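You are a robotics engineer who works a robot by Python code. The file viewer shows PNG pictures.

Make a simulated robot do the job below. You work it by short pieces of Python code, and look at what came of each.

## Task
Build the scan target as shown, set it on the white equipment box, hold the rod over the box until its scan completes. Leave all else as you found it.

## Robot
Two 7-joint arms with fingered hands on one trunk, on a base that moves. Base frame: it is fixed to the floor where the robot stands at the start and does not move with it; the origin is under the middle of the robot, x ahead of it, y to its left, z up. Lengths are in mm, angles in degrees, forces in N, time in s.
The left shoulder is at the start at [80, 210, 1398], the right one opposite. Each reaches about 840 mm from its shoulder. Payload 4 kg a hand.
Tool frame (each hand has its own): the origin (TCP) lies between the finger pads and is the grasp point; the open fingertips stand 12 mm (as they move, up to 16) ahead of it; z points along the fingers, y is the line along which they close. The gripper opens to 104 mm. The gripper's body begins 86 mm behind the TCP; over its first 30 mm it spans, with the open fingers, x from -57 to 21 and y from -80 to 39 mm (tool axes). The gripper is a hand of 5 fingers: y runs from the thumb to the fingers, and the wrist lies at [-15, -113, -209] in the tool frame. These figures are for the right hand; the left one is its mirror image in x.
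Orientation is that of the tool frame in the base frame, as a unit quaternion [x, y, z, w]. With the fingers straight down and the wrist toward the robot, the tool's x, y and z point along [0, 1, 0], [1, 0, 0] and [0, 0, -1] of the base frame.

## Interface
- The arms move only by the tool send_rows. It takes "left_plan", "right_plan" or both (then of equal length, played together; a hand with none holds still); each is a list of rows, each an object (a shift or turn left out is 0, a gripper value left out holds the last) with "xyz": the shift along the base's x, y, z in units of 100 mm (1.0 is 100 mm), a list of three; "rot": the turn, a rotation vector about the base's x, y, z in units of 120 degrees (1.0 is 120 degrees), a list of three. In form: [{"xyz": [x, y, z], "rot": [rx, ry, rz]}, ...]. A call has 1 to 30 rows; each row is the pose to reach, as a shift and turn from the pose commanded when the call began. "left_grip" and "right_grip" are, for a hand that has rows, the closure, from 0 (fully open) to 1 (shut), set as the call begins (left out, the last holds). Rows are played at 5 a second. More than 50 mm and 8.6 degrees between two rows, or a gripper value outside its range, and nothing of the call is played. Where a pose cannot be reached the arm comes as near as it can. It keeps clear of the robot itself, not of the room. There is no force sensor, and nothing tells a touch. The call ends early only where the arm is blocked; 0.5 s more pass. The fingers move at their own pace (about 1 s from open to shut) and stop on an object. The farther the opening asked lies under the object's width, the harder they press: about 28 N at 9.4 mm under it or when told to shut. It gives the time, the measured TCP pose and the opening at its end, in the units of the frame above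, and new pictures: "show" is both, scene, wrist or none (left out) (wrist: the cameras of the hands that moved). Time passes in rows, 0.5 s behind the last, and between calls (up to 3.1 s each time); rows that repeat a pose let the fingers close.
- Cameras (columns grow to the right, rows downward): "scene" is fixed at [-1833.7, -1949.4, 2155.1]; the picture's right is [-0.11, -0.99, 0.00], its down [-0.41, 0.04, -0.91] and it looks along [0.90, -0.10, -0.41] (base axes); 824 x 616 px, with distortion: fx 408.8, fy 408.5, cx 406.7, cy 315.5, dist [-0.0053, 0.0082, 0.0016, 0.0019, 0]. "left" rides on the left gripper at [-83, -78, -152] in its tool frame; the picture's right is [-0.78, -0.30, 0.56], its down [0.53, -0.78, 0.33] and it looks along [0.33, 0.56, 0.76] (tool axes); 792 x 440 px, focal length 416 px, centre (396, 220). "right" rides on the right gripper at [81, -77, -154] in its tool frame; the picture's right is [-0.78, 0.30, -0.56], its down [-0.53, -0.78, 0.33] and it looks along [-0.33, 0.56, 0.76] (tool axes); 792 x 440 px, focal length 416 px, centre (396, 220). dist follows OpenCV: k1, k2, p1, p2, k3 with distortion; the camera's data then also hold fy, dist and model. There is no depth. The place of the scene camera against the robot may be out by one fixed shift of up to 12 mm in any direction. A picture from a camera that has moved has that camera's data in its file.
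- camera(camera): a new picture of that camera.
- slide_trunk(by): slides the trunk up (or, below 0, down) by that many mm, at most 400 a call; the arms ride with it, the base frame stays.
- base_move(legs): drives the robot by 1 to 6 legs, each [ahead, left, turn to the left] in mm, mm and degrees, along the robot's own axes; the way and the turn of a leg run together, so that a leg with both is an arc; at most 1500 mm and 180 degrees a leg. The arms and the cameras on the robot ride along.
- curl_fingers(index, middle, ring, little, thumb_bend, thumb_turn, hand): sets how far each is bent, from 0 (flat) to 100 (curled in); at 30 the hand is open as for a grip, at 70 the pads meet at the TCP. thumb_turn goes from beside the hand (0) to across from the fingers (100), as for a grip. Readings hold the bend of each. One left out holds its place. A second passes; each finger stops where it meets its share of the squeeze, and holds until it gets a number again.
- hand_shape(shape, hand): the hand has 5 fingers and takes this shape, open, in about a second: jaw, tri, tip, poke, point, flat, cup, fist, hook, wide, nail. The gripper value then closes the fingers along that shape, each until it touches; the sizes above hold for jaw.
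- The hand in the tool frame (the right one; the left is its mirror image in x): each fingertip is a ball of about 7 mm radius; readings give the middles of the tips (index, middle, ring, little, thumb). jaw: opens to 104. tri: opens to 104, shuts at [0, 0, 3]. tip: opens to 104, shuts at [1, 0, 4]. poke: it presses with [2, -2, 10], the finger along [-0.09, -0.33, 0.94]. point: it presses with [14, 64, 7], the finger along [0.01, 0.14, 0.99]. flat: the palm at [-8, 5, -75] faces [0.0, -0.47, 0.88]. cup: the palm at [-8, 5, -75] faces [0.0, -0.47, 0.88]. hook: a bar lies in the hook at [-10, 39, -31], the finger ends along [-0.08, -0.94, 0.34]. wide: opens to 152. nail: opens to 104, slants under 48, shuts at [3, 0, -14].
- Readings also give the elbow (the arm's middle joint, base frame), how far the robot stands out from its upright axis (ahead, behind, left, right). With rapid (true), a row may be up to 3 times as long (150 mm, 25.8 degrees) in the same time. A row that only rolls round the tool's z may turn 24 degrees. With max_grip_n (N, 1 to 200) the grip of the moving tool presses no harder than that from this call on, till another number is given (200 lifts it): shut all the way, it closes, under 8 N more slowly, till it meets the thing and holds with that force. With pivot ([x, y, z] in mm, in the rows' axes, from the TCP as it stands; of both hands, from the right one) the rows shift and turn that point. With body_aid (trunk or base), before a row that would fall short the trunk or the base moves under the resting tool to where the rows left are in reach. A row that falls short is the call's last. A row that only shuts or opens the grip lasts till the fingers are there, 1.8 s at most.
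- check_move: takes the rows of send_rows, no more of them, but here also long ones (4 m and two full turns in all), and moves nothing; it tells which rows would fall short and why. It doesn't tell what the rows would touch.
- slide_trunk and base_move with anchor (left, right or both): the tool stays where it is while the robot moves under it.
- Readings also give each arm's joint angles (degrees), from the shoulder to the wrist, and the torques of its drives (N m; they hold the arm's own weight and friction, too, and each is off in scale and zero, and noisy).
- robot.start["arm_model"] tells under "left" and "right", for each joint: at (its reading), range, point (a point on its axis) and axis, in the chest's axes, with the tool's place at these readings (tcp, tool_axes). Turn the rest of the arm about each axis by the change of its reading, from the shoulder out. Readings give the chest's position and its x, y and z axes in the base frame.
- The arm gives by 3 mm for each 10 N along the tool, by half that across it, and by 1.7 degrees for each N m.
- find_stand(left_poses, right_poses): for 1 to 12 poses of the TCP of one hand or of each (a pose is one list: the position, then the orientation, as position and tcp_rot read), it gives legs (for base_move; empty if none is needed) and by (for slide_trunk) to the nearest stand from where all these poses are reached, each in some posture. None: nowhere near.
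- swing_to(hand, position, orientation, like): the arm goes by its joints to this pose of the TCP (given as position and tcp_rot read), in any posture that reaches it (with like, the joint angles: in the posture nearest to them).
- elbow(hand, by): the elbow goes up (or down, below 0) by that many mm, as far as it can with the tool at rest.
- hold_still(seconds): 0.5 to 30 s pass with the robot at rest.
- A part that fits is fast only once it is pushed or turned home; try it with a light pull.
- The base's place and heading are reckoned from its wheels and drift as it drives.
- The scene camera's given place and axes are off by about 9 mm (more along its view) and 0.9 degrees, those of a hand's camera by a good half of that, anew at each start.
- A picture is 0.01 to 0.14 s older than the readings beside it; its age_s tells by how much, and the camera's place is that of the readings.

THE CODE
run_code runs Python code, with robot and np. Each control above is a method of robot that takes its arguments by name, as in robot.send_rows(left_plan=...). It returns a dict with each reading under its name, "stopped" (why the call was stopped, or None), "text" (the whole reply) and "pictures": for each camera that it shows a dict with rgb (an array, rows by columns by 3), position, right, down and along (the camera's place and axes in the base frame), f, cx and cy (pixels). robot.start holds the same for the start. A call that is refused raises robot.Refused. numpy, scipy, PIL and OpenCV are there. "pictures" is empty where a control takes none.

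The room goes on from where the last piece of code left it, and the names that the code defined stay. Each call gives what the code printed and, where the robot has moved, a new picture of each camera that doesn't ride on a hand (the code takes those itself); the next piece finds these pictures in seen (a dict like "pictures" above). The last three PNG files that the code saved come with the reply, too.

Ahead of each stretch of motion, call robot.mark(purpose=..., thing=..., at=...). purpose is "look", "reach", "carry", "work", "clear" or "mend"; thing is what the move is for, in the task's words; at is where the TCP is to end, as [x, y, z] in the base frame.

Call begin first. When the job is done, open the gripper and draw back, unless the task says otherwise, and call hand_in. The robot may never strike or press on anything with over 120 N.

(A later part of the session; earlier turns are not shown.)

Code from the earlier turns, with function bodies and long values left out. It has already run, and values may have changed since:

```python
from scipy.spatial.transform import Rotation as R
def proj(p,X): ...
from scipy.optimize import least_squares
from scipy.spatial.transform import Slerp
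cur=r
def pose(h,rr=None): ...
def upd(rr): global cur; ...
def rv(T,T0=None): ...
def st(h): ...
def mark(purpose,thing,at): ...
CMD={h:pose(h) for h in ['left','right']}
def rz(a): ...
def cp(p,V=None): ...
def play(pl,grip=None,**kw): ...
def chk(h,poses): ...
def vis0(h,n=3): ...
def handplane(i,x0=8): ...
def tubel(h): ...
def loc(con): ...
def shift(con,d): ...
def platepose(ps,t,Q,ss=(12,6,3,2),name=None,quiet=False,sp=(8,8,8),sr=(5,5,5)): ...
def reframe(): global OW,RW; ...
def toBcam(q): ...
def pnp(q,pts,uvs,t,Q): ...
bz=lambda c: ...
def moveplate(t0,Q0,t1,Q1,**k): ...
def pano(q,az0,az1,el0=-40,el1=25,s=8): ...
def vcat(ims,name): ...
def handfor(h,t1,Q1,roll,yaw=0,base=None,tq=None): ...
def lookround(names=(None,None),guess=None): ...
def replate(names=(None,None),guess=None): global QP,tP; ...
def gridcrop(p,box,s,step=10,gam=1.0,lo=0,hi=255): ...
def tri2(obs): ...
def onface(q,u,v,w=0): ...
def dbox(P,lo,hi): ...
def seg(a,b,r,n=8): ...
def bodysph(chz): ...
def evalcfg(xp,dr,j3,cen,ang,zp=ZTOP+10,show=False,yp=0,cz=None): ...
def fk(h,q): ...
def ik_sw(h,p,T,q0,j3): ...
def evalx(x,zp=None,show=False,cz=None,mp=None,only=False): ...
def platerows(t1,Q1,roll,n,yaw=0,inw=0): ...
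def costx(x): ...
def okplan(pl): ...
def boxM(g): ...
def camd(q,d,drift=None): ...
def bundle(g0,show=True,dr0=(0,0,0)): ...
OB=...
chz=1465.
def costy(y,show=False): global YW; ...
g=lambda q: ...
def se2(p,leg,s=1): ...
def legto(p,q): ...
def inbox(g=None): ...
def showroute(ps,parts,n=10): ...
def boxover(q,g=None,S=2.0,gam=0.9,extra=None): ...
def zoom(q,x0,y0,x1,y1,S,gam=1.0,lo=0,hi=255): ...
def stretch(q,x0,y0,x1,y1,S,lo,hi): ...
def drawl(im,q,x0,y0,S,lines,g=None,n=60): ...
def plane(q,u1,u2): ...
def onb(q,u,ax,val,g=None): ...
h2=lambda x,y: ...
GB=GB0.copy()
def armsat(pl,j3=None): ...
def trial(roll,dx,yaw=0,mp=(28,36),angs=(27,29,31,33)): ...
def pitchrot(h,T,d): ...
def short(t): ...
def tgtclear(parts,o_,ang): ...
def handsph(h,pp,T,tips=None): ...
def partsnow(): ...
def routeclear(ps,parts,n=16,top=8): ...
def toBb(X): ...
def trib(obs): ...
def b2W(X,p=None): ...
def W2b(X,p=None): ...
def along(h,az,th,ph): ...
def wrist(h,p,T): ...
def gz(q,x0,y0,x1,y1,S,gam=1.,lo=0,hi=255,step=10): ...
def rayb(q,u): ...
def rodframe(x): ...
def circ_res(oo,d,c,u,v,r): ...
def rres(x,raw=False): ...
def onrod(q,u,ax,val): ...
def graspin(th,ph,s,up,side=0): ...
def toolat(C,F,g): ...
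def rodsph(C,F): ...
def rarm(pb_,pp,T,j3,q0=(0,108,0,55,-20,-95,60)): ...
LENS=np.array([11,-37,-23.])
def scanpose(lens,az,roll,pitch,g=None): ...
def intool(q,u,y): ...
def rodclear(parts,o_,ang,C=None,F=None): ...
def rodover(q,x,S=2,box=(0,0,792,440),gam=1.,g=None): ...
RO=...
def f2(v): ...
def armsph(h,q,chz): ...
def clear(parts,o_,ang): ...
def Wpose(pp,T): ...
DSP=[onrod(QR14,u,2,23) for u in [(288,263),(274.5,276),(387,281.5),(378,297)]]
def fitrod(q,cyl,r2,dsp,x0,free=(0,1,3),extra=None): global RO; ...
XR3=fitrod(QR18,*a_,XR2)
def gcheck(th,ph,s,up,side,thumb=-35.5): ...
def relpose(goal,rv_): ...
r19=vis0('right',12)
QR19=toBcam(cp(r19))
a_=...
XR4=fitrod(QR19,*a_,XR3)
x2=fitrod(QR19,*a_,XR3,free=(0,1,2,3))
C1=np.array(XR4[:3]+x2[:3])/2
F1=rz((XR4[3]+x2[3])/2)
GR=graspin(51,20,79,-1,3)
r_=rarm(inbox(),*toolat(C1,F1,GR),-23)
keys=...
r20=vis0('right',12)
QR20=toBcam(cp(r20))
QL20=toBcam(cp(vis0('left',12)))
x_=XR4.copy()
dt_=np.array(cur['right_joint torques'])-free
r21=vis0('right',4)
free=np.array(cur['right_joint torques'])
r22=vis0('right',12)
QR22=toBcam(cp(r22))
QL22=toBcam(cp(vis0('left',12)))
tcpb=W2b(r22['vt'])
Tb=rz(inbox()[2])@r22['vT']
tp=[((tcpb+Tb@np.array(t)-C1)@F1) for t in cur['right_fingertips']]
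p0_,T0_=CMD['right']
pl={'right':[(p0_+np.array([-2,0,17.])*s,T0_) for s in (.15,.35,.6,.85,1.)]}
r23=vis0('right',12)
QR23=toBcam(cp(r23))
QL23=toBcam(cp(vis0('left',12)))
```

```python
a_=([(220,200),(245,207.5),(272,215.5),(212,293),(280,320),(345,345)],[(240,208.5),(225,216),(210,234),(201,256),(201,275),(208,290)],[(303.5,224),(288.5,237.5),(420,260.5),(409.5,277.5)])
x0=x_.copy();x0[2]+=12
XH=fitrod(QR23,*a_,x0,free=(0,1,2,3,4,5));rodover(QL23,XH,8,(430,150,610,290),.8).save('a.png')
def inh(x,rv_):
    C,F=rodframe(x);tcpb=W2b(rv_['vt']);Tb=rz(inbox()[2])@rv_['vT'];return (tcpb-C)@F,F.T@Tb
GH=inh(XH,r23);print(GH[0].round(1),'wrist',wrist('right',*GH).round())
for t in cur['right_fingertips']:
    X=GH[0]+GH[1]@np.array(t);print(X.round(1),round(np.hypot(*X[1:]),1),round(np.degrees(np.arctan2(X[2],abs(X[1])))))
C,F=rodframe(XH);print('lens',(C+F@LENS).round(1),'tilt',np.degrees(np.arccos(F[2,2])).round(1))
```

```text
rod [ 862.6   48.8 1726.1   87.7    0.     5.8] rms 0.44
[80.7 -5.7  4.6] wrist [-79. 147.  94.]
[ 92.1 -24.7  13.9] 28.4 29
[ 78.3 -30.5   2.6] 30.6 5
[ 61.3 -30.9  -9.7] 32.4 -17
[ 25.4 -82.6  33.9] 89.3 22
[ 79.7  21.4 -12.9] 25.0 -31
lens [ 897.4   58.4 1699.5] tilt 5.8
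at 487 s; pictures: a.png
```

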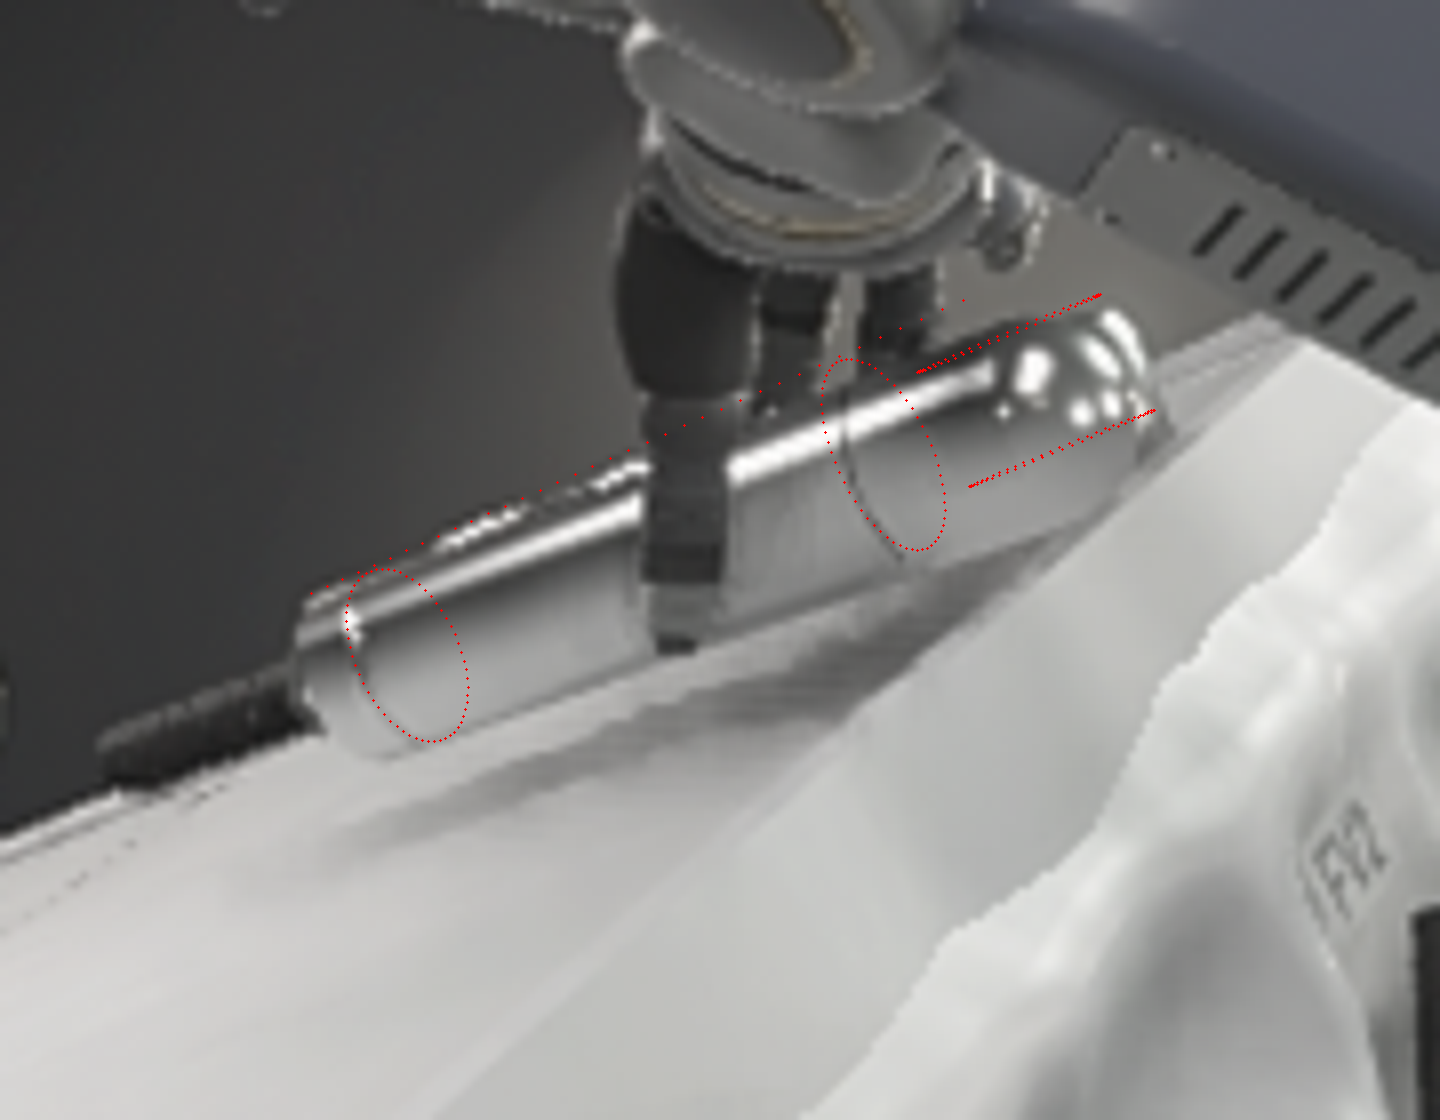

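```python
def fitrod2(obs,dsp,x0):
    global RO
    RO=obs;M,o=boxM(GB)
    def f(v):
        x=x0.copy();x[:6]=x0[:6]+v-1;C,F=rodframe(x)
        e=[np.ravel(proj(dsp[0],o+M@(C+F@P)))-u for P,u in zip(DSP,dsp[1]) if u is not None]
        return np.r_[rres(x)[:-2],np.ravel(e)]
    so=least_squares(f,np.ones(6),loss='soft_l1',diff_step=1e-3);x=x0.copy();x[:6]+=so.x-1;print('rod',x[:6].round(1),'rms %.2f'%np.sqrt(np.mean(so.fun**2)));return x
XH=fitrod2(dict(cyl=[(QR23,u) for u in a_[0]]+[(QL23,u) for u in [(468.3,224.1),(542,195.1),(554.5,190.1),(483.3,242.6),(542,219.8)]],r2=[(QR23,u) for u in a_[1]]+[(QL23,u) for u in [(473.3,227),(476,236.4),(482,242.6)]],r1=[(QL23,u) for u in [(534.9,202),(537,211.4),(542,218.9)]],dt=[(QL23,(568.5,188.6))]),(QR23,a_[2]),XH)
GH=inh(XH,r23);C,F=rodframe(XH);print('lens',(C+F@LENS).round(1),'tilt',np.degrees(np.arccos(F[2,2])).round(1),'wrist',wrist('right',*GH).round())
pb=inbox();tb,Tb=W2b(r23['vt']),rz(pb[2])@r23['vT'];wb=wrist('right',tb,Tb);lv=C+F@LENS-wb;ax=np.cross(lv,[0,0,1.]);ax/=np.linalg.norm(ax);print(wb,lv,ax)
keys=[]
for k,s in enumerate((.12,.32,.58,.82,.95,1.)):
    Rm=R.from_rotvec(np.radians(12*s)*ax).as_matrix();w=wb+np.array([-6,-20,4.])*s**2;keys.append((w+Rm@(tb-wb),Rm@Tb))
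    Ck,Fk=w+Rm@(C-wb),Rm@F;r_=rarm(pb,*keys[-1],-23);print((Ck+Fk@LENS).round(),Ck.round(),r_[0].round(),sorted([(round(v),k) for k,v in r_[3].items()])[:4])
pl={'right':[relpose(Wpose(*k),r23) for k in keys]};okplan(pl)
```

```text
rod [ 866.9   50.1 1721.5   89.3    1.5    6.4] rms 0.67
lens [ 901.3   61.2 1694.9] tilt 6.5 wrist [-74. 154.  98.]
[ 723.3  -24.7 1834.6] [ 178.    85.9 -139.7] [ 0.4 -0.9  0. ]
[ 904.   62. 1700.] [ 869.   51. 1726.] [  7. 115. -23.  35. -21. -95.  71.] [(29, 'rhand/box'), (35, 'rfore/lip'), (36, 'relbow/FV1'), (38, 'rhand/lip')]
[ 909.   63. 1709.] [ 873.   51. 1733.] [  8. 115. -23.  36. -23. -94.  70.] [(36, 'relbow/FV1'), (36, 'rfore/lip'), (38, 'rhand/box'), (43, 'rhand/lip')]
[ 913.   61. 1721.] [ 876.   49. 1743.] [  8. 115. -23.  37. -24. -92.  69.] [(35, 'relbow/FV1'), (39, 'rfore/lip'), (49, 'rhand/box'), (49, 'rhand/lip')]
[ 916.   57. 1733.] [ 878.   44. 1754.] [  8. 115. -23.  39. -26. -91.  68.] [(34, 'relbow/FV1'), (43, 'rfore/lip'), (51, 'rfore/FV1'), (52, 'rupper/FV1')]
[ 917.   53. 1740.] [ 879.   40. 1759.] [  8. 114. -23.  40. -26. -91.  67.] [(34, 'relbow/FV1'), (46, 'rfore/lip'), (51, 'rfore/FV1'), (52, 'rupper/FV1')]
[ 918.   52. 1743.] [ 879.   39. 1762.] [  8. 114. -23.  41. -27. -91.  67.] [(34, 'relbow/FV1'), (47, 'rfore/lip'), (51, 'rfore/FV1'), (51, 'rupper/FV1')]
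at 487 s; pictures: scene
```

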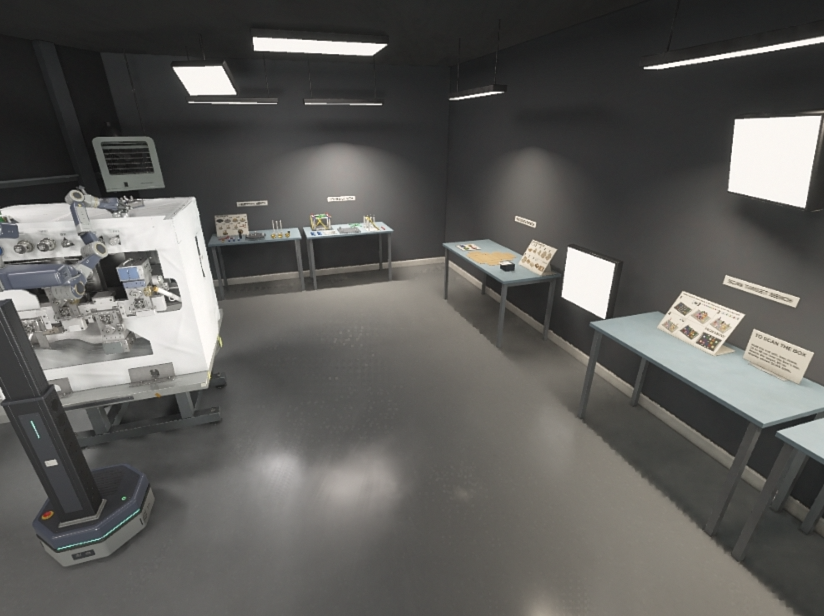

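```python
mark('carry','rod',pl['right'][-1][0])
rr=play(pl);st('right');print(cur['right_opening'],cur['right_bend'],cur['right_fingertips'], cur['right_joint torques'])
r24=vis0('right',12);QR24=toBcam(cp(r24));QL24=toBcam(cp(vis0('left',12)))
def predict(rv_,GH_):
    tb,Tb=W2b(rv_['vt']),rz(inbox()[2])@rv_['vT'];F=Tb@GH_[1].T;C=tb-F@GH_[0];x=XH.copy();x[:3]=C
    az=np.degrees(np.arctan2(F[1,0],F[0,0]))
    so=least_squares(lambda v:(rodframe(np.r_[C,v])[1]-F).ravel(),[az,1.,1.]);x[3:6]=so.x;return x
xp=predict(r24,GH);print(xp[:6].round(1))
rodover(QR24,xp).save('a.png');rodover(QL24,xp,8,(430,120,610,260),.8).save('b.png');gz(QR24,60,170,470,380,3.8,1.2).save('c.png')
```

```text
right tcp [ 641.4 -354.9 1776.3] rot [ 11.7 -54.  -68.5] open 40.0 q [9.5, 113.7, -23.4, 45.0, -25.7, -94.1, 65.4] t 488.7
40.0 [57.0, 58.0, 62.0, 0.0, 57.0, 100.0] [[6.9, 22.2, 6.1], [-11.8, 21.0, 6.6], [-31.5, 14.3, 4.2], [-52.5, 76.0, -36.0], [-0.8, -32.0, 4.3]] [0.46, 16.82, 0.9, 3.05, -0.85, 1.96, 0.2]
[ 880.6   36.2 1761.3   89.4    6.4   -4. ]
at 489 s; pictures: scene, a.png, b.png, c.png
```

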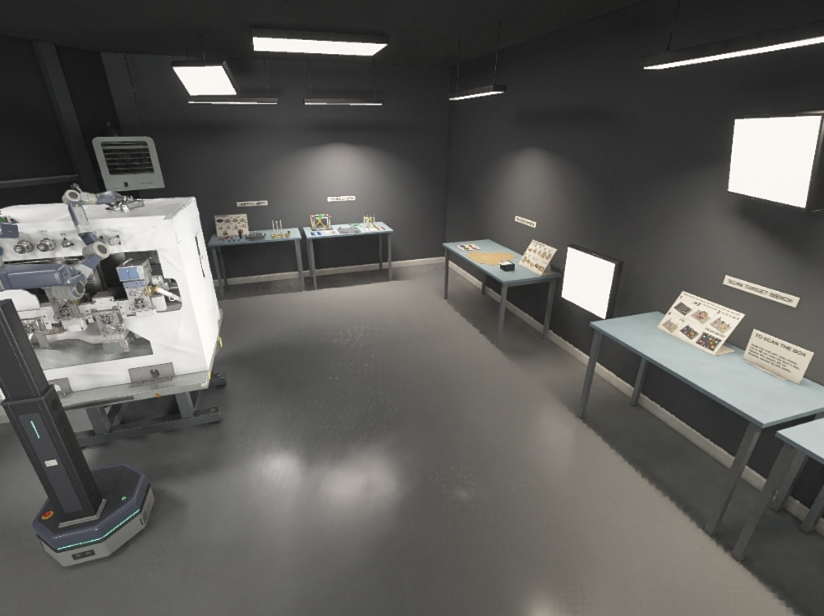

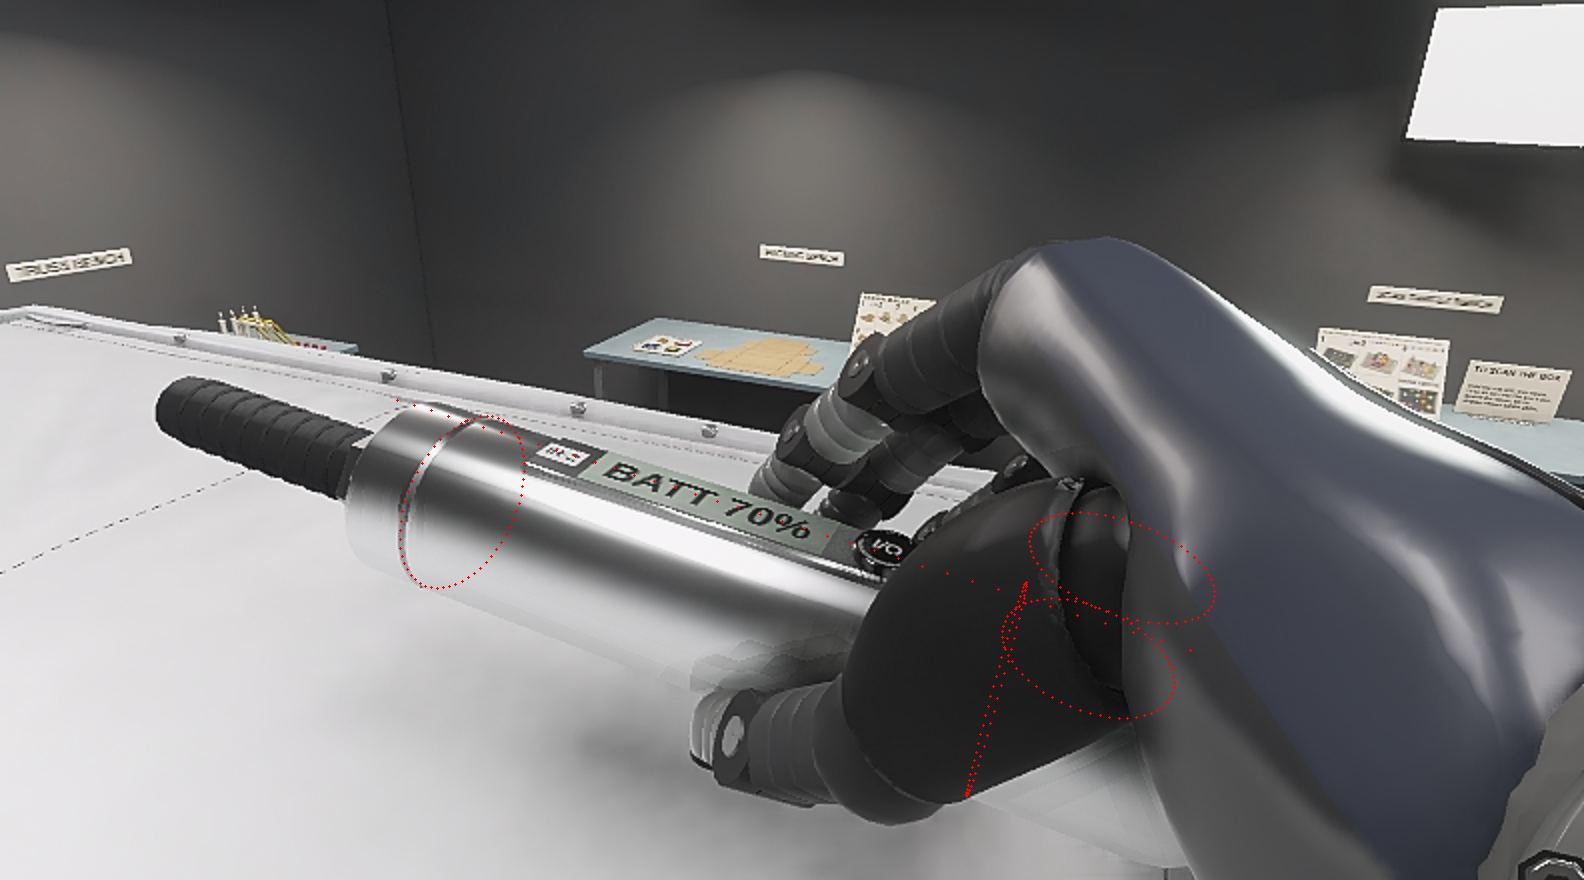

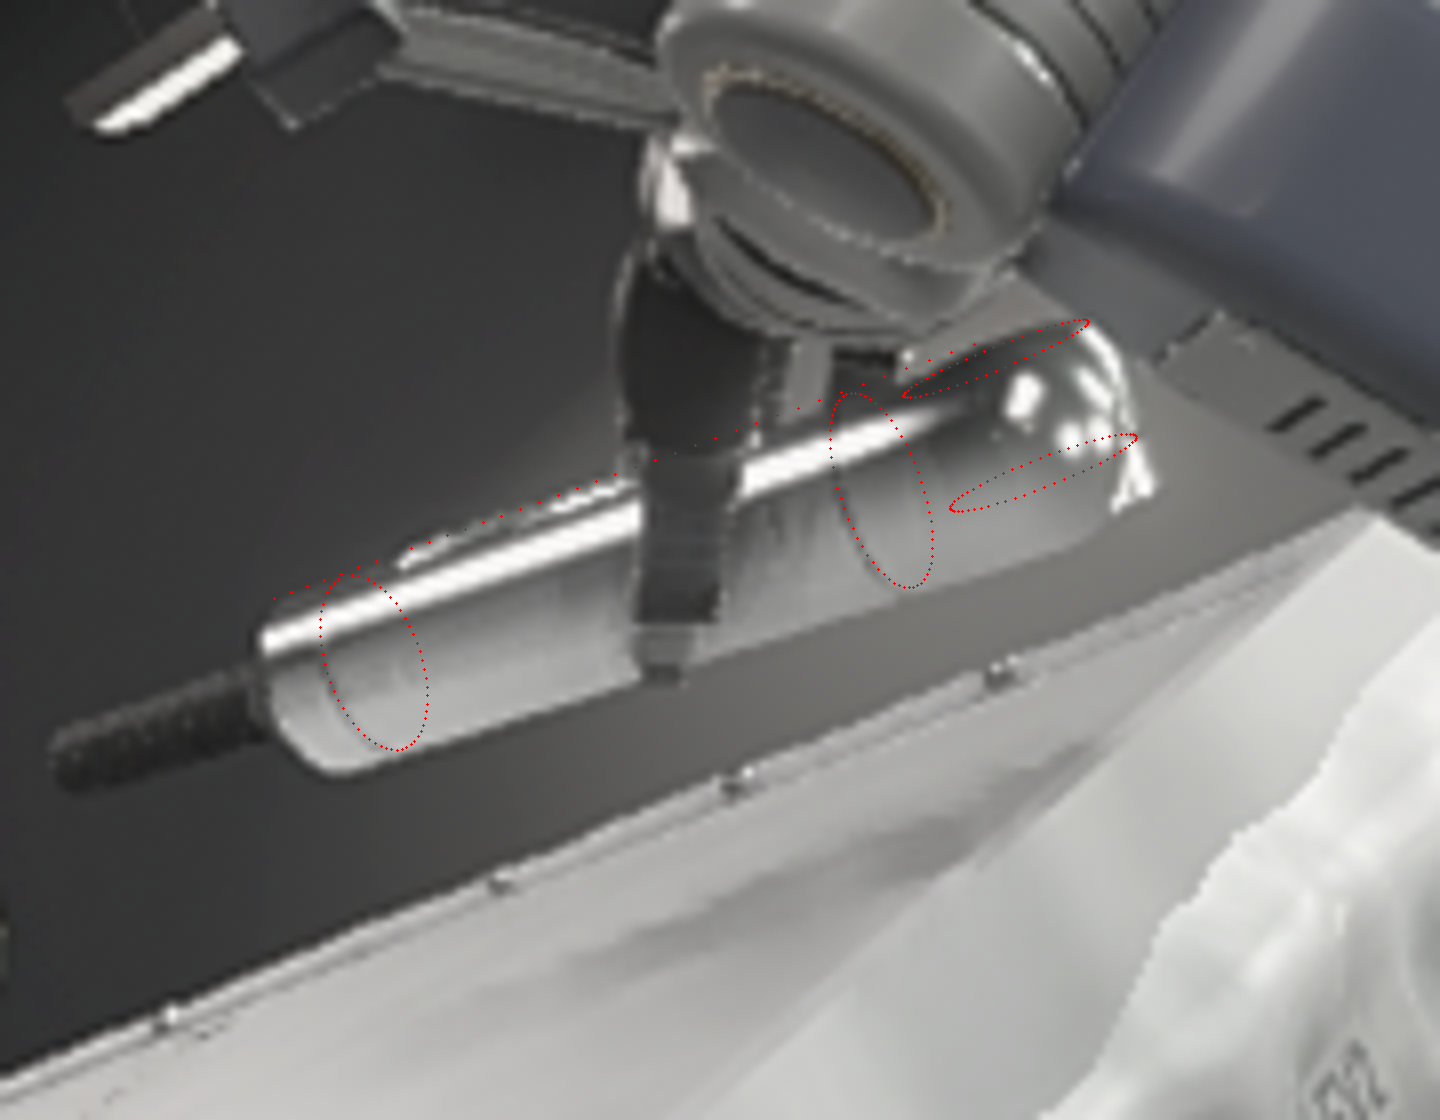

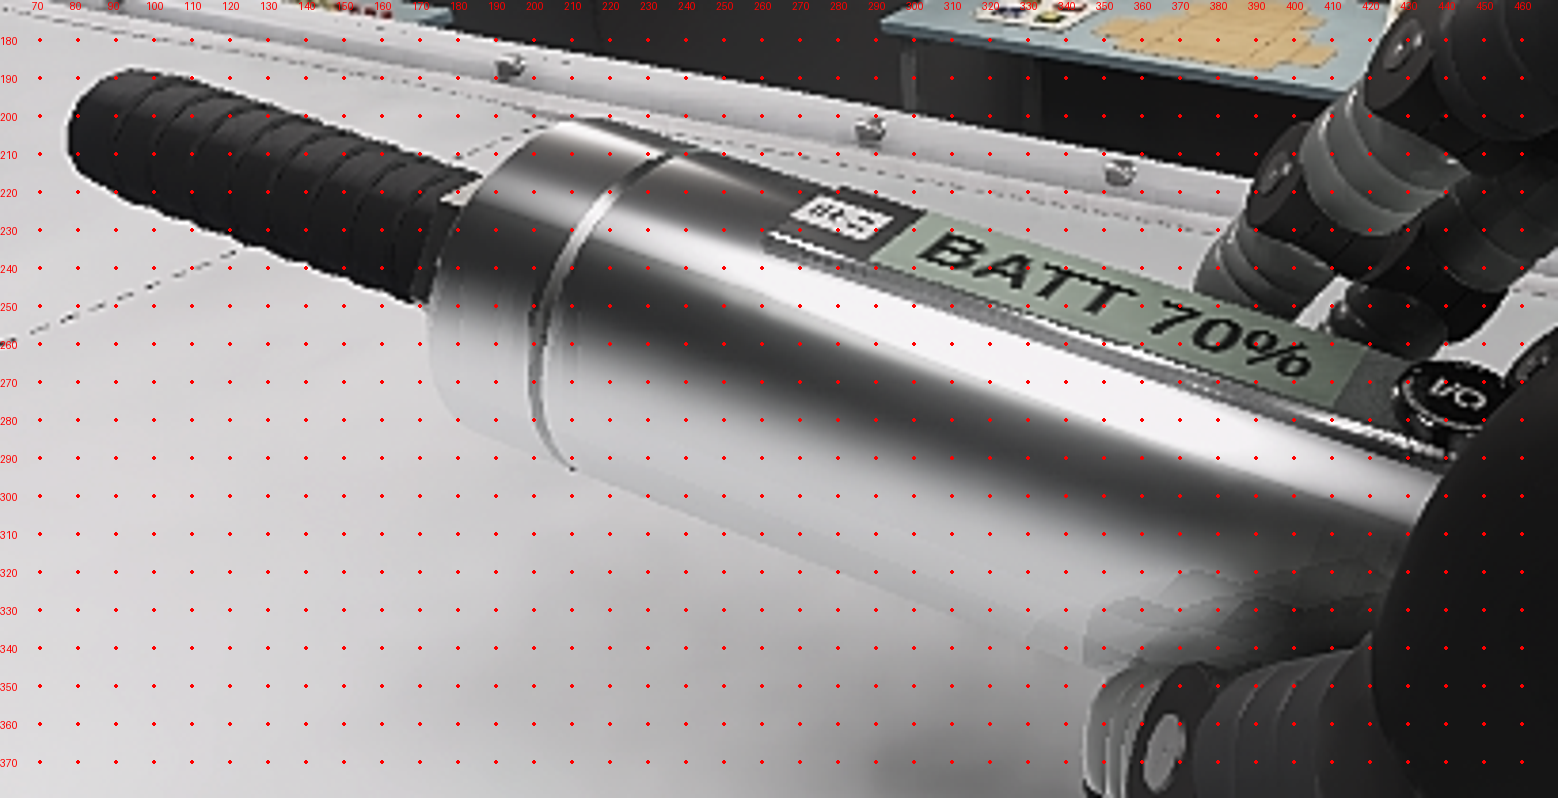

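```python
lensT=(GH[1].T@(LENS-GH[0]));upT=GH[1].T@[0,0,1.]
def scanq(q,stand):
    pp,T,pts,axs=fk('right',q);pp=pp+[0,0,chz];tb,Tb=W2b(pp,stand),rz(stand[2])@T;F=Tb@GH[1].T;C=tb-F@GH[0]
    parts={'r'+k:v for k,v in armsph('right',q,chz).items()};parts['rfing']=handsph('right',pp,T);parts['rod']=[(*b2W(s[:3],stand),s[3]) for s in rodsph(C,F)]
    c=clear(parts,stand[:2],stand[2]);c.update(tgtclear(parts,stand[:2],stand[2]));return C+F@LENS,np.degrees(np.arccos(F[2,2])),np.degrees(np.arctan2(F[1,0],F[0,0])),c,pp,T
from scipy.optimize import minimize
def solve(j2,j3,hz,lab=(490,110),bb=-540,az=120):
    def un(v): return np.array([v[0],j2,j3,v[1],v[2],v[3],v[4]]),np.array([v[5],bb,88.4])
    def f(v):
        q,stand=un(v);L,tl,az_,c,pp,T=scanq(q,stand);return [tl*.5,(L[2]-hz)*2,(L[0]-lab[0])*.3,(L[1]-lab[1])*.2,(az_-az)*.5,(v[0]-4)*.5]
    v=least_squares(f,[4,45,-10,-75,50,150.]).x;q,stand=un(v);L,tl,az_,c,pp,T=scanq(q,stand)
    print(q.round().astype(int).tolist(),stand.round(),'lens',L.round(),'tilt %.1f az %.0f'%(tl,az_),[(k,round(v)) for k,v in sorted(c.items(),key=lambda a:a[1])[:4]]);return q,stand,pp,T
for j2,j3 in ((114.5,-23),(115,-8),(115.5,0)):
    for hz in (1811,1826): solve(j2,j3,hz)
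print(np.array(cur['right_joint angles']),fk('right',cur['right_joint angles'])[0]+[0,0,chz],pose('right')[0],r24['vt'])
```

```text
[5, 114, -23, 46, -8, -72, 54] [ 183. -540.   88.] lens [ 490.  102. 1811.] tilt 21.4 az 123 [('relbow/k2', 45), ('rfore/k2', 46), ('rod/tgt', 58), ('relbow/k3', 61)]
[5, 114, -23, 47, -9, -70, 53] [ 182. -540.   88.] lens [ 490.  101. 1826.] tilt 24.8 az 123 [('relbow/k2', 45), ('rfore/k2', 47), ('relbow/k3', 61), ('rod/tgt', 62)]
[4, 115, -8, 43, -15, -71, 44] [ 139. -540.   88.] lens [ 490.  101. 1811.] tilt 18.5 az 123 [('rfore/k2', 49), ('relbow/k2', 49), ('rod/tgt', 57), ('rupper/k2', 61)]
[4, 115, -8, 44, -15, -68, 43] [ 139. -540.   88.] lens [ 490.  100. 1826.] tilt 21.8 az 124 [('relbow/k2', 49), ('rfore/k2', 50), ('rod/tgt', 61), ('rupper/k2', 61)]
[3, 116, 0, 42, -19, -69, 39] [ 116. -540.   88.] lens [ 490.  101. 1811.] tilt 17.8 az 123 [('rfore/k2', 53), ('relbow/k2', 54), ('rod/tgt', 57), ('rupper/k2', 64)]
[3, 116, 0, 43, -19, -66, 38] [ 116. -540.   88.] lens [ 490.  100. 1826.] tilt 21.1 az 124 [('relbow/k2', 53), ('rfore/k2', 55), ('rod/tgt', 61), ('rupper/k2', 65)]
[  9.5 113.7 -23.4  45.  -25.7 -94.1  65.4] [ 629.2 -351.4 1778.4] [ 641.4 -354.9 1776.3] [ 641.4 -354.9 1777.3]
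at 489 s; pictures: none, as the robot has not moved
```

```python
def partsheld():
    parts=partsnow();d=np.array(pose('right')[0])-(fk('right',cur['right_joint angles'])[0]+[0,0,chz]);dl=np.array(pose('left')[0])-(fk('left',cur['left_joint angles'])[0]+[0,0,chz])
    for k in parts:
        if k[0] in 'rl' and 'fing' not in k: parts[k]=[(*(np.array(s[:3])+(d if k[0]=='r' else dl)),s[3]) for s in parts[k]]
    pp,T=pose('right');F=T@GH[1].T;parts['rod']=rodsph(pp-F@GH[0],F);return parts
parts=partsheld();pb=inbox()
for route in ([pb,(139,-538,88.4)],[pb,(380,-560,88.4),(139,-538,88.4)],[pb,(139,-550,88.4)]): print(routeclear(route,parts,30,9))
for bb in (-538,-550):
    q_,st_,pp_,T_=solve(115,-8,1818,(490,85),bb,120)
```

```text
[('rfore/k3', 19), ('relbow/FV1', 21), ('relbow/k3', 24), ('rfore/k2', 25), ('rod/lip', 25), ('relbow/k2', 30), ('rfore/FV1', 37), ('rupper/FV1', 38), ('relbow/FV2', 42)]
[('relbow/FV1', 21), ('rod/lip', 25), ('rfore/k2', 27), ('relbow/k2', 32), ('rfore/k3', 35), ('rfore/FV1', 37), ('rupper/FV1', 38), ('relbow/k3', 40), ('relbow/FV2', 42)]
[('relbow/FV1', 21), ('rod/lip', 25), ('rfore/k3', 25), ('relbow/k3', 31), ('rfore/k2', 34), ('rfore/FV1', 37), ('rupper/FV1', 38), ('relbow/k2', 40), ('relbow/FV2', 42)]
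[4, 115, -8, 48, -15, -75, 43] [ 140. -538.   88.] lens [ 490.   79. 1818.] tilt 18.6 az 122 [('relbow/k2', 47), ('rod/tgt', 51), ('rfore/k2', 55), ('rupper/k2', 59)]
[4, 115, -8, 46, -15, -73, 43] [ 139. -550.   88.] lens [ 490.   77. 1818.] tilt 19.2 az 123 [('rod/tgt', 49), ('relbow/k2', 59), ('rfore/k2', 62), ('rupper/k2', 71)]
at 489 s; pictures: none, as the robot has not moved
```

```python
route=[inbox(),(400,-562,88.4),(139,-544,88.4)];print(routeclear(route,parts,30,6))
M,o=boxM(GB);robot.mark(purpose='carry',thing='rod',at=toBb(W2b(pose('right')[0],route[-1])))
rr=upd(robot.base_move(legs=[legto(route[0],route[1]),legto(route[1],route[2])]));reframe();print(rr['stopped'],inbox(),cur['right_opening'],cur['right_joint angles'])
r25=vis0('right',10);QR25=toBcam(cp(r25));l25=vis0('left',10);QL25=toBcam(cp(l25))
xp=predict(r25,GH);print(xp[:6].round(1))
rodover(QR25,xp).save('a.png');boxover(QL25).save('b.png')
```

```text
[('relbow/FV1', 21), ('rod/lip', 25), ('rfore/k2', 33), ('rfore/FV1', 37), ('rfore/k3', 38), ('rupper/FV1', 38)]
None [ 131.4 -549.6   88.6] 40.0 [9.4, 113.7, -23.6, 44.9, -25.8, -94.0, 65.5]
[ 494.3    8.5 1761.4   89.5    6.6   -4.3]
at 492 s; pictures: scene, a.png, b.png
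```

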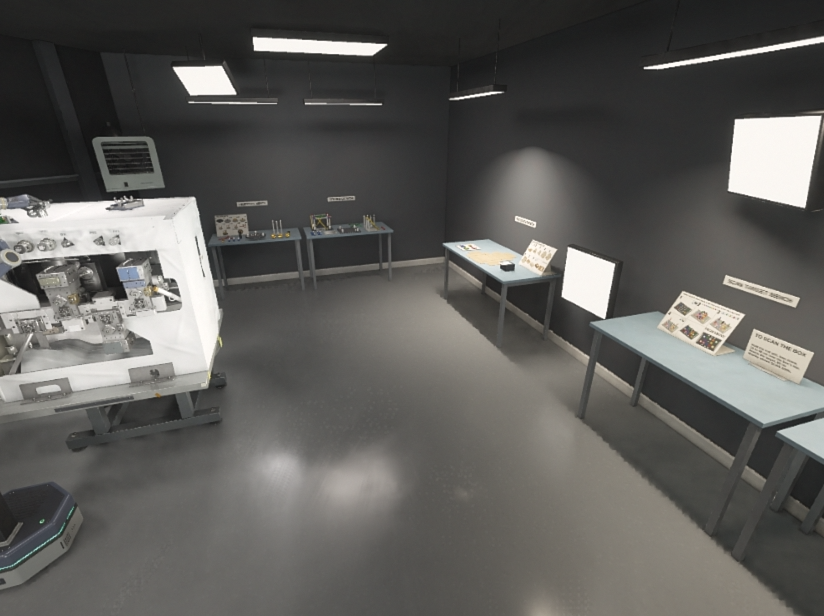

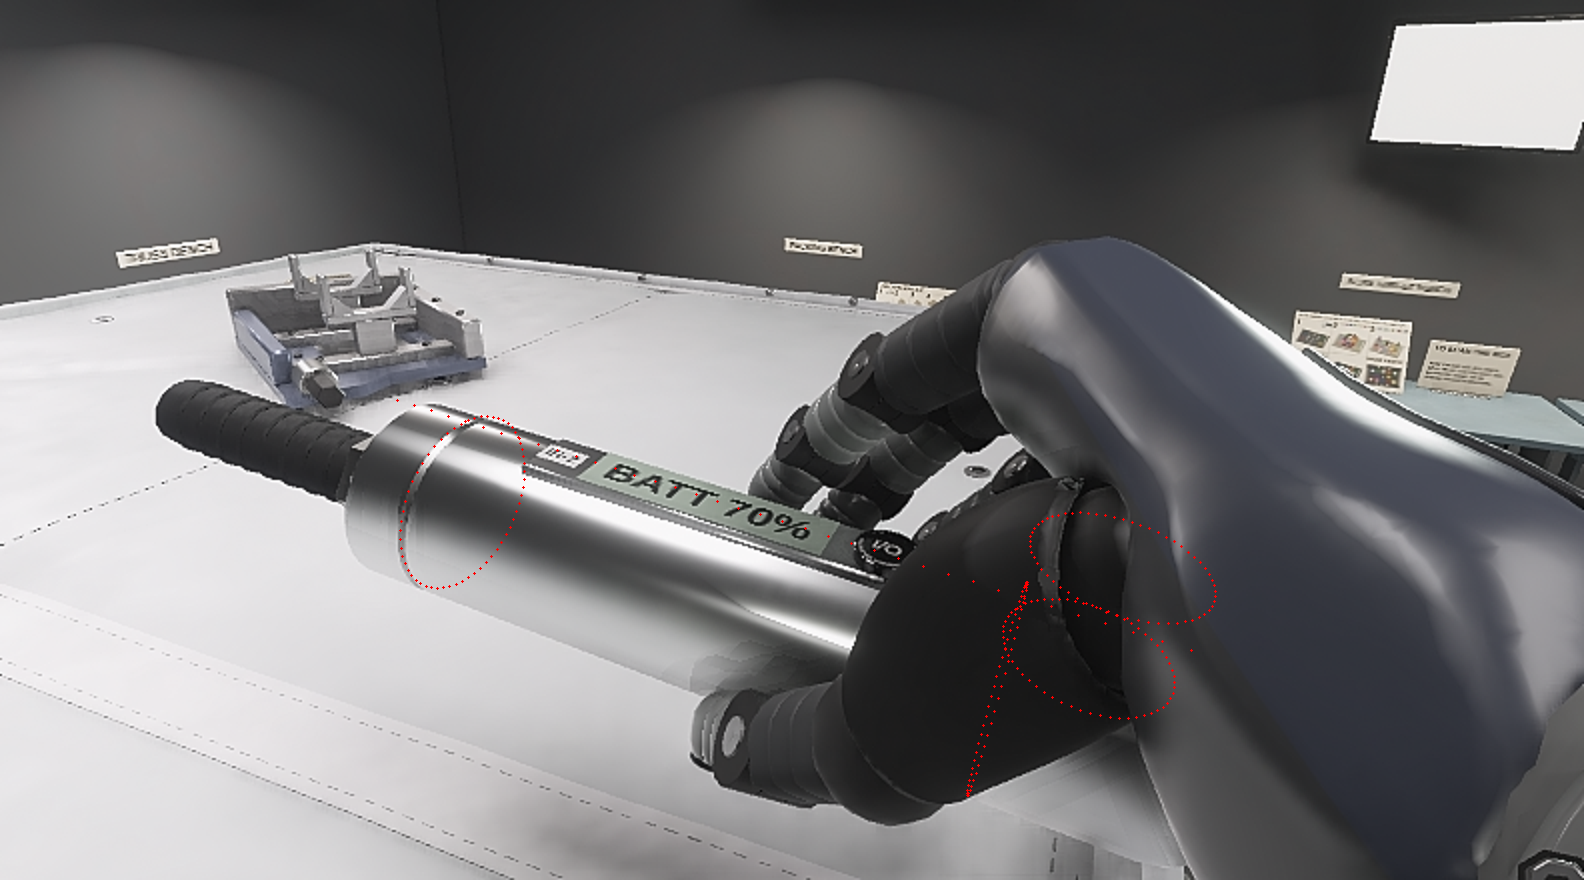

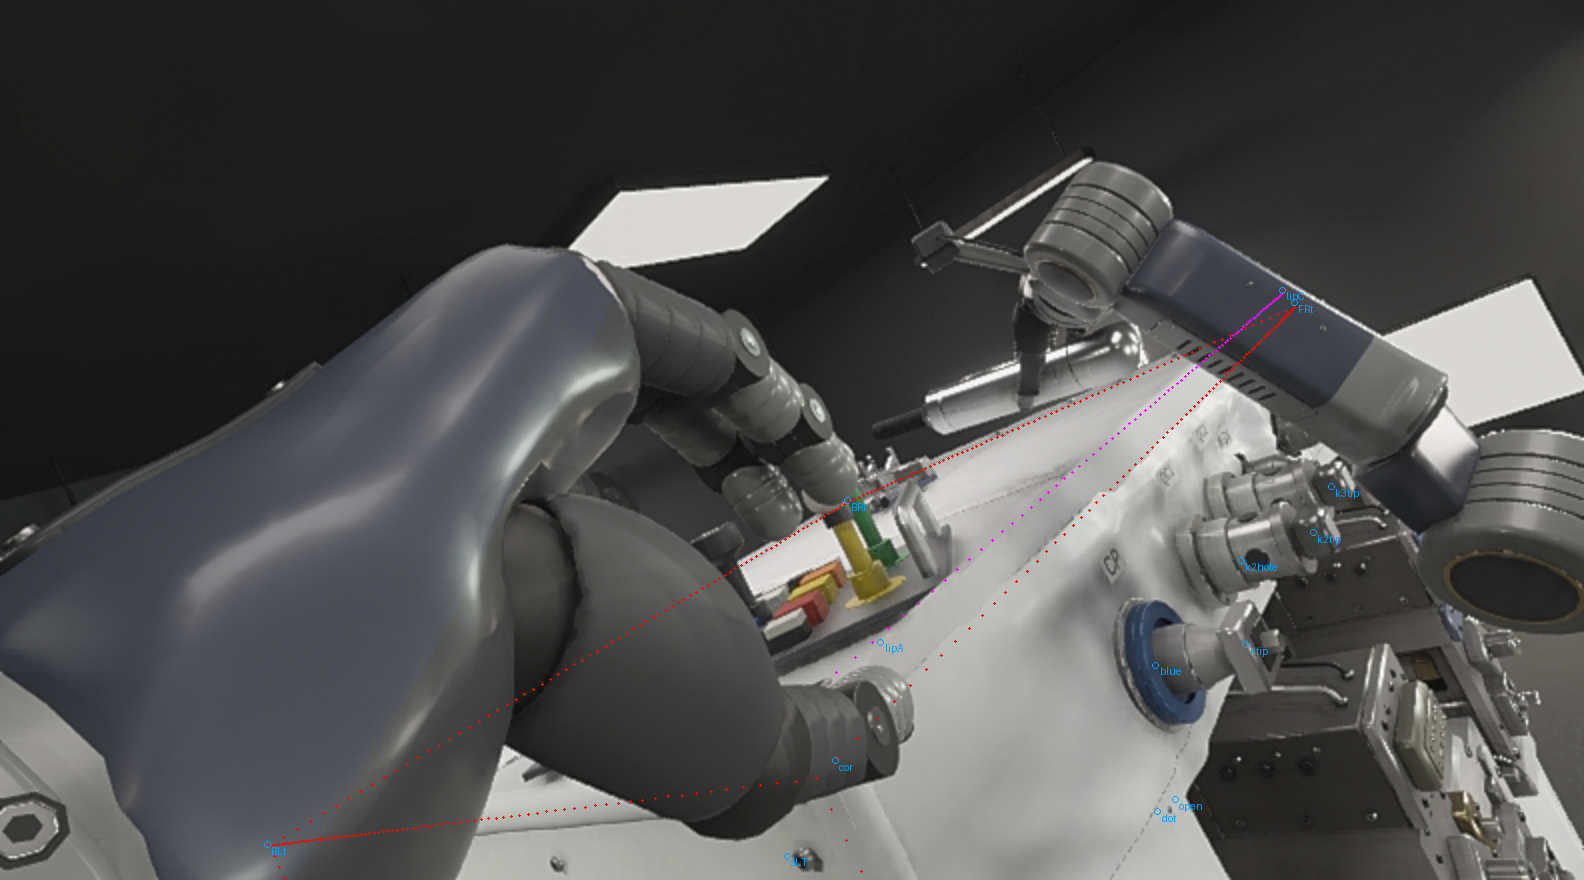

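```python
OB['k1'][0][1]=-85;OB['k2'][0][1]=-104;OB['k3'][0][1]=-104
pb=inbox();off=pose('right')[0]-(fk('right',cur['right_joint angles'])[0]+[0,0,chz]);print(off)
def solve2(j2,j3,hz,lab,az):
    stand=np.r_[pb[:2]+(rz(pb[2])@off)[:2],pb[2]]
    def un(v): return np.array([v[0],j2,j3,v[1],v[2],v[3],v[4]])
    def f(v):
        L,tl,az_,c,pp,T=scanq(un(v),stand);return [tl*.5,(L[2]+off[2]-hz)*2,(L[0]-lab[0])*.1,(L[1]-lab[1])*.2,(az_-az)*.5,(v[0]-4)*.3]
    q=un(least_squares(f,[4,45,-10,-75,50.]).x);L,tl,az_,c,pp,T=scanq(q,stand)
    print(q.round().astype(int).tolist(),'lens',(L+[0,0,off[2]]).round(),'tilt %.1f az %.0f'%(tl,az_),[(k,round(v)) for k,v in sorted(c.items(),key=lambda a:a[1])[:4]],short(chk('right',[(pp+off,T)])));return q,pp+off,T
for j2,j3 in ((114,-20),(114.5,-10),(115.3,-3)):
    for hz in (1815,1825): S_=solve2(j2,j3,hz,(490,90),120)
```

```text
[14.   1.5 -1.1]
[10, 114, -20, 50, -6, -74, 50] lens [ 481.   85. 1815.] tilt 21.4 az 121 [('relbow/k2', 26), ('rfore/k2', 34), ('rupper/k2', 44), ('rod/tgt', 49)] ok
[10, 114, -20, 51, -7, -72, 50] lens [ 481.   84. 1825.] tilt 23.8 az 121 [('relbow/k2', 26), ('rfore/k2', 34), ('rupper/k2', 44), ('rod/tgt', 53)] ok
[6, 114, -10, 48, -13, -75, 44] lens [ 486.   84. 1815.] tilt 19.1 az 122 [('relbow/k2', 28), ('rfore/k2', 36), ('rupper/k2', 40), ('rod/tgt', 50)] ok
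[6, 114, -10, 49, -13, -73, 43] lens [ 487.   83. 1825.] tilt 21.3 az 122 [('relbow/k2', 28), ('rfore/k2', 37), ('rupper/k2', 40), ('rod/tgt', 54)] ok
[3, 115, -3, 47, -18, -74, 40] lens [ 490.   83. 1815.] tilt 17.7 az 122 [('relbow/k2', 31), ('rfore/k2', 39), ('rupper/k2', 41), ('rod/tgt', 52)] e robot's body 16.0/5.0
[3, 115, -3, 47, -19, -72, 39] lens [ 491.   83. 1825.] tilt 20.0 az 123 [('relbow/k2', 31), ('rfore/k2', 40), ('rupper/k2', 41), ('relbow/k1', 55)] e robot's body 18.0/5.0
at 492 s; pictures: scene
```

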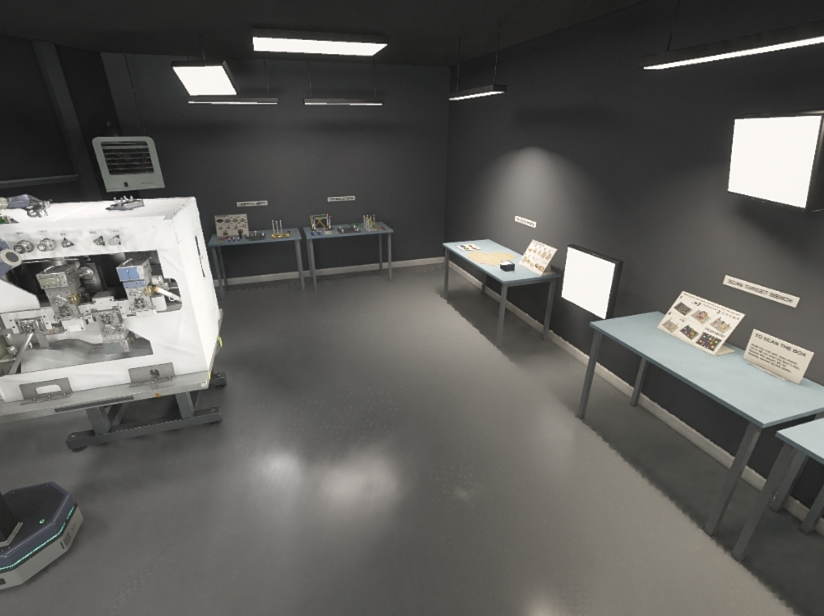

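```python
qS,pS,TS=solve2(114.5,-10,1817,(490,90),119)
p0_,T0_=CMD['right'];w0=wrist('right',p0_,T0_);w1=wrist('right',pS,TS);sl=Slerp([0,1],R.from_matrix([T0_,TS]));rows_=[]
for s in (.04,.13,.25,.38,.51,.64,.77,.88,.96,1.):
    T=sl(s).as_matrix();w=w0+(w1-w0)*s;pp=w-wrist('right',np.zeros(3),T);rows_.append((pp,T))
    q,e,m=ik_sw('right',pp-off-[0,0,chz],T,cur['right_joint angles'],-22);L,tl,az_,c,_,_=scanq(q,np.r_[pb[:2]+(rz(pb[2])@off)[:2],pb[2]])
    print(q[:4].round(),L.round(),[(k,round(v)) for k,v in sorted(c.items(),key=lambda a:a[1])[:3]])
    assert min(c.values())>15
pl={'right':rows_};okplan(pl)
mark('work','rod',pS);rr=play(pl);st('right')
def readout(nm='a.png',n=4):
    r_=vis0('right',n);q=toBcam(cp(r_));x=predict(r_,GH);C,F=rodframe(x);print('t',cur['clock'],'lens',(C+F@LENS).round(),'tilt %.1f'%np.degrees(np.arccos(F[2,2])));rodover(q,x).save(nm);return r_,q,x
r26,QR26,xp=readout()
QL26=toBcam(cp(vis0('left',8)));rodover(QL26,xp).save('b.png')
```

```text
[6, 114, -10, 48, -14, -74, 44] lens [ 487.   83. 1817.] tilt 19.6 az 121 [('relbow/k2', 28), ('rfore/k2', 36), ('rupper/k2', 40), ('rod/tgt', 53)] ok
[  9. 114. -22.  45.] [ 532.   24. 1747.] [('rfore/k2', 22), ('relbow/k2', 24), ('rod/lip', 30)]
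[  9. 114. -22.  45.] [ 530.   30. 1754.] [('rfore/k2', 24), ('relbow/k2', 25), ('rod/lip', 36)]
[ 10. 114. -22.  46.] [ 527.   39. 1763.] [('relbow/k2', 26), ('rfore/k2', 26), ('rupper/k2', 44)]
[ 10. 114. -22.  46.] [ 523.   48. 1772.] [('relbow/k2', 27), ('rfore/k2', 29), ('rupper/k2', 45)]
[ 11. 115. -22.  47.] [ 517.   57. 1782.] [('relbow/k2', 28), ('rfore/k2', 32), ('rupper/k2', 46)]
[ 11. 115. -22.  47.] [ 510.   65. 1792.] [('relbow/k2', 29), ('rfore/k2', 36), ('rupper/k2', 48)]
[ 12. 116. -22.  47.] [ 503.   72. 1801.] [('relbow/k2', 30), ('rfore/k2', 39), ('rupper/k2', 49)]
[ 12. 116. -22.  48.] [ 496.   78. 1809.] [('relbow/k2', 31), ('rfore/k2', 41), ('rupper/k2', 50)]
[ 13. 116. -22.  48.] [ 490.   82. 1815.] [('relbow/k2', 32), ('rfore/k2', 43), ('rupper/k2', 51)]
[ 13. 116. -22.  48.] [ 487.   83. 1818.] [('relbow/k2', 32), ('rfore/k2', 44), ('rupper/k2', 52)]
right tcp [ 672.9 -274.3 1844.6] rot [ 17.9 -58.7 -35.5] open 40.0 q [5.0, 114.5, -9.2, 47.9, -15.6, -73.9, 43.9] t 495.1
t 495.1 lens [ 491.   83. 1817.] tilt 19.4
at 495 s; pictures: scene, a.png, b.png
```

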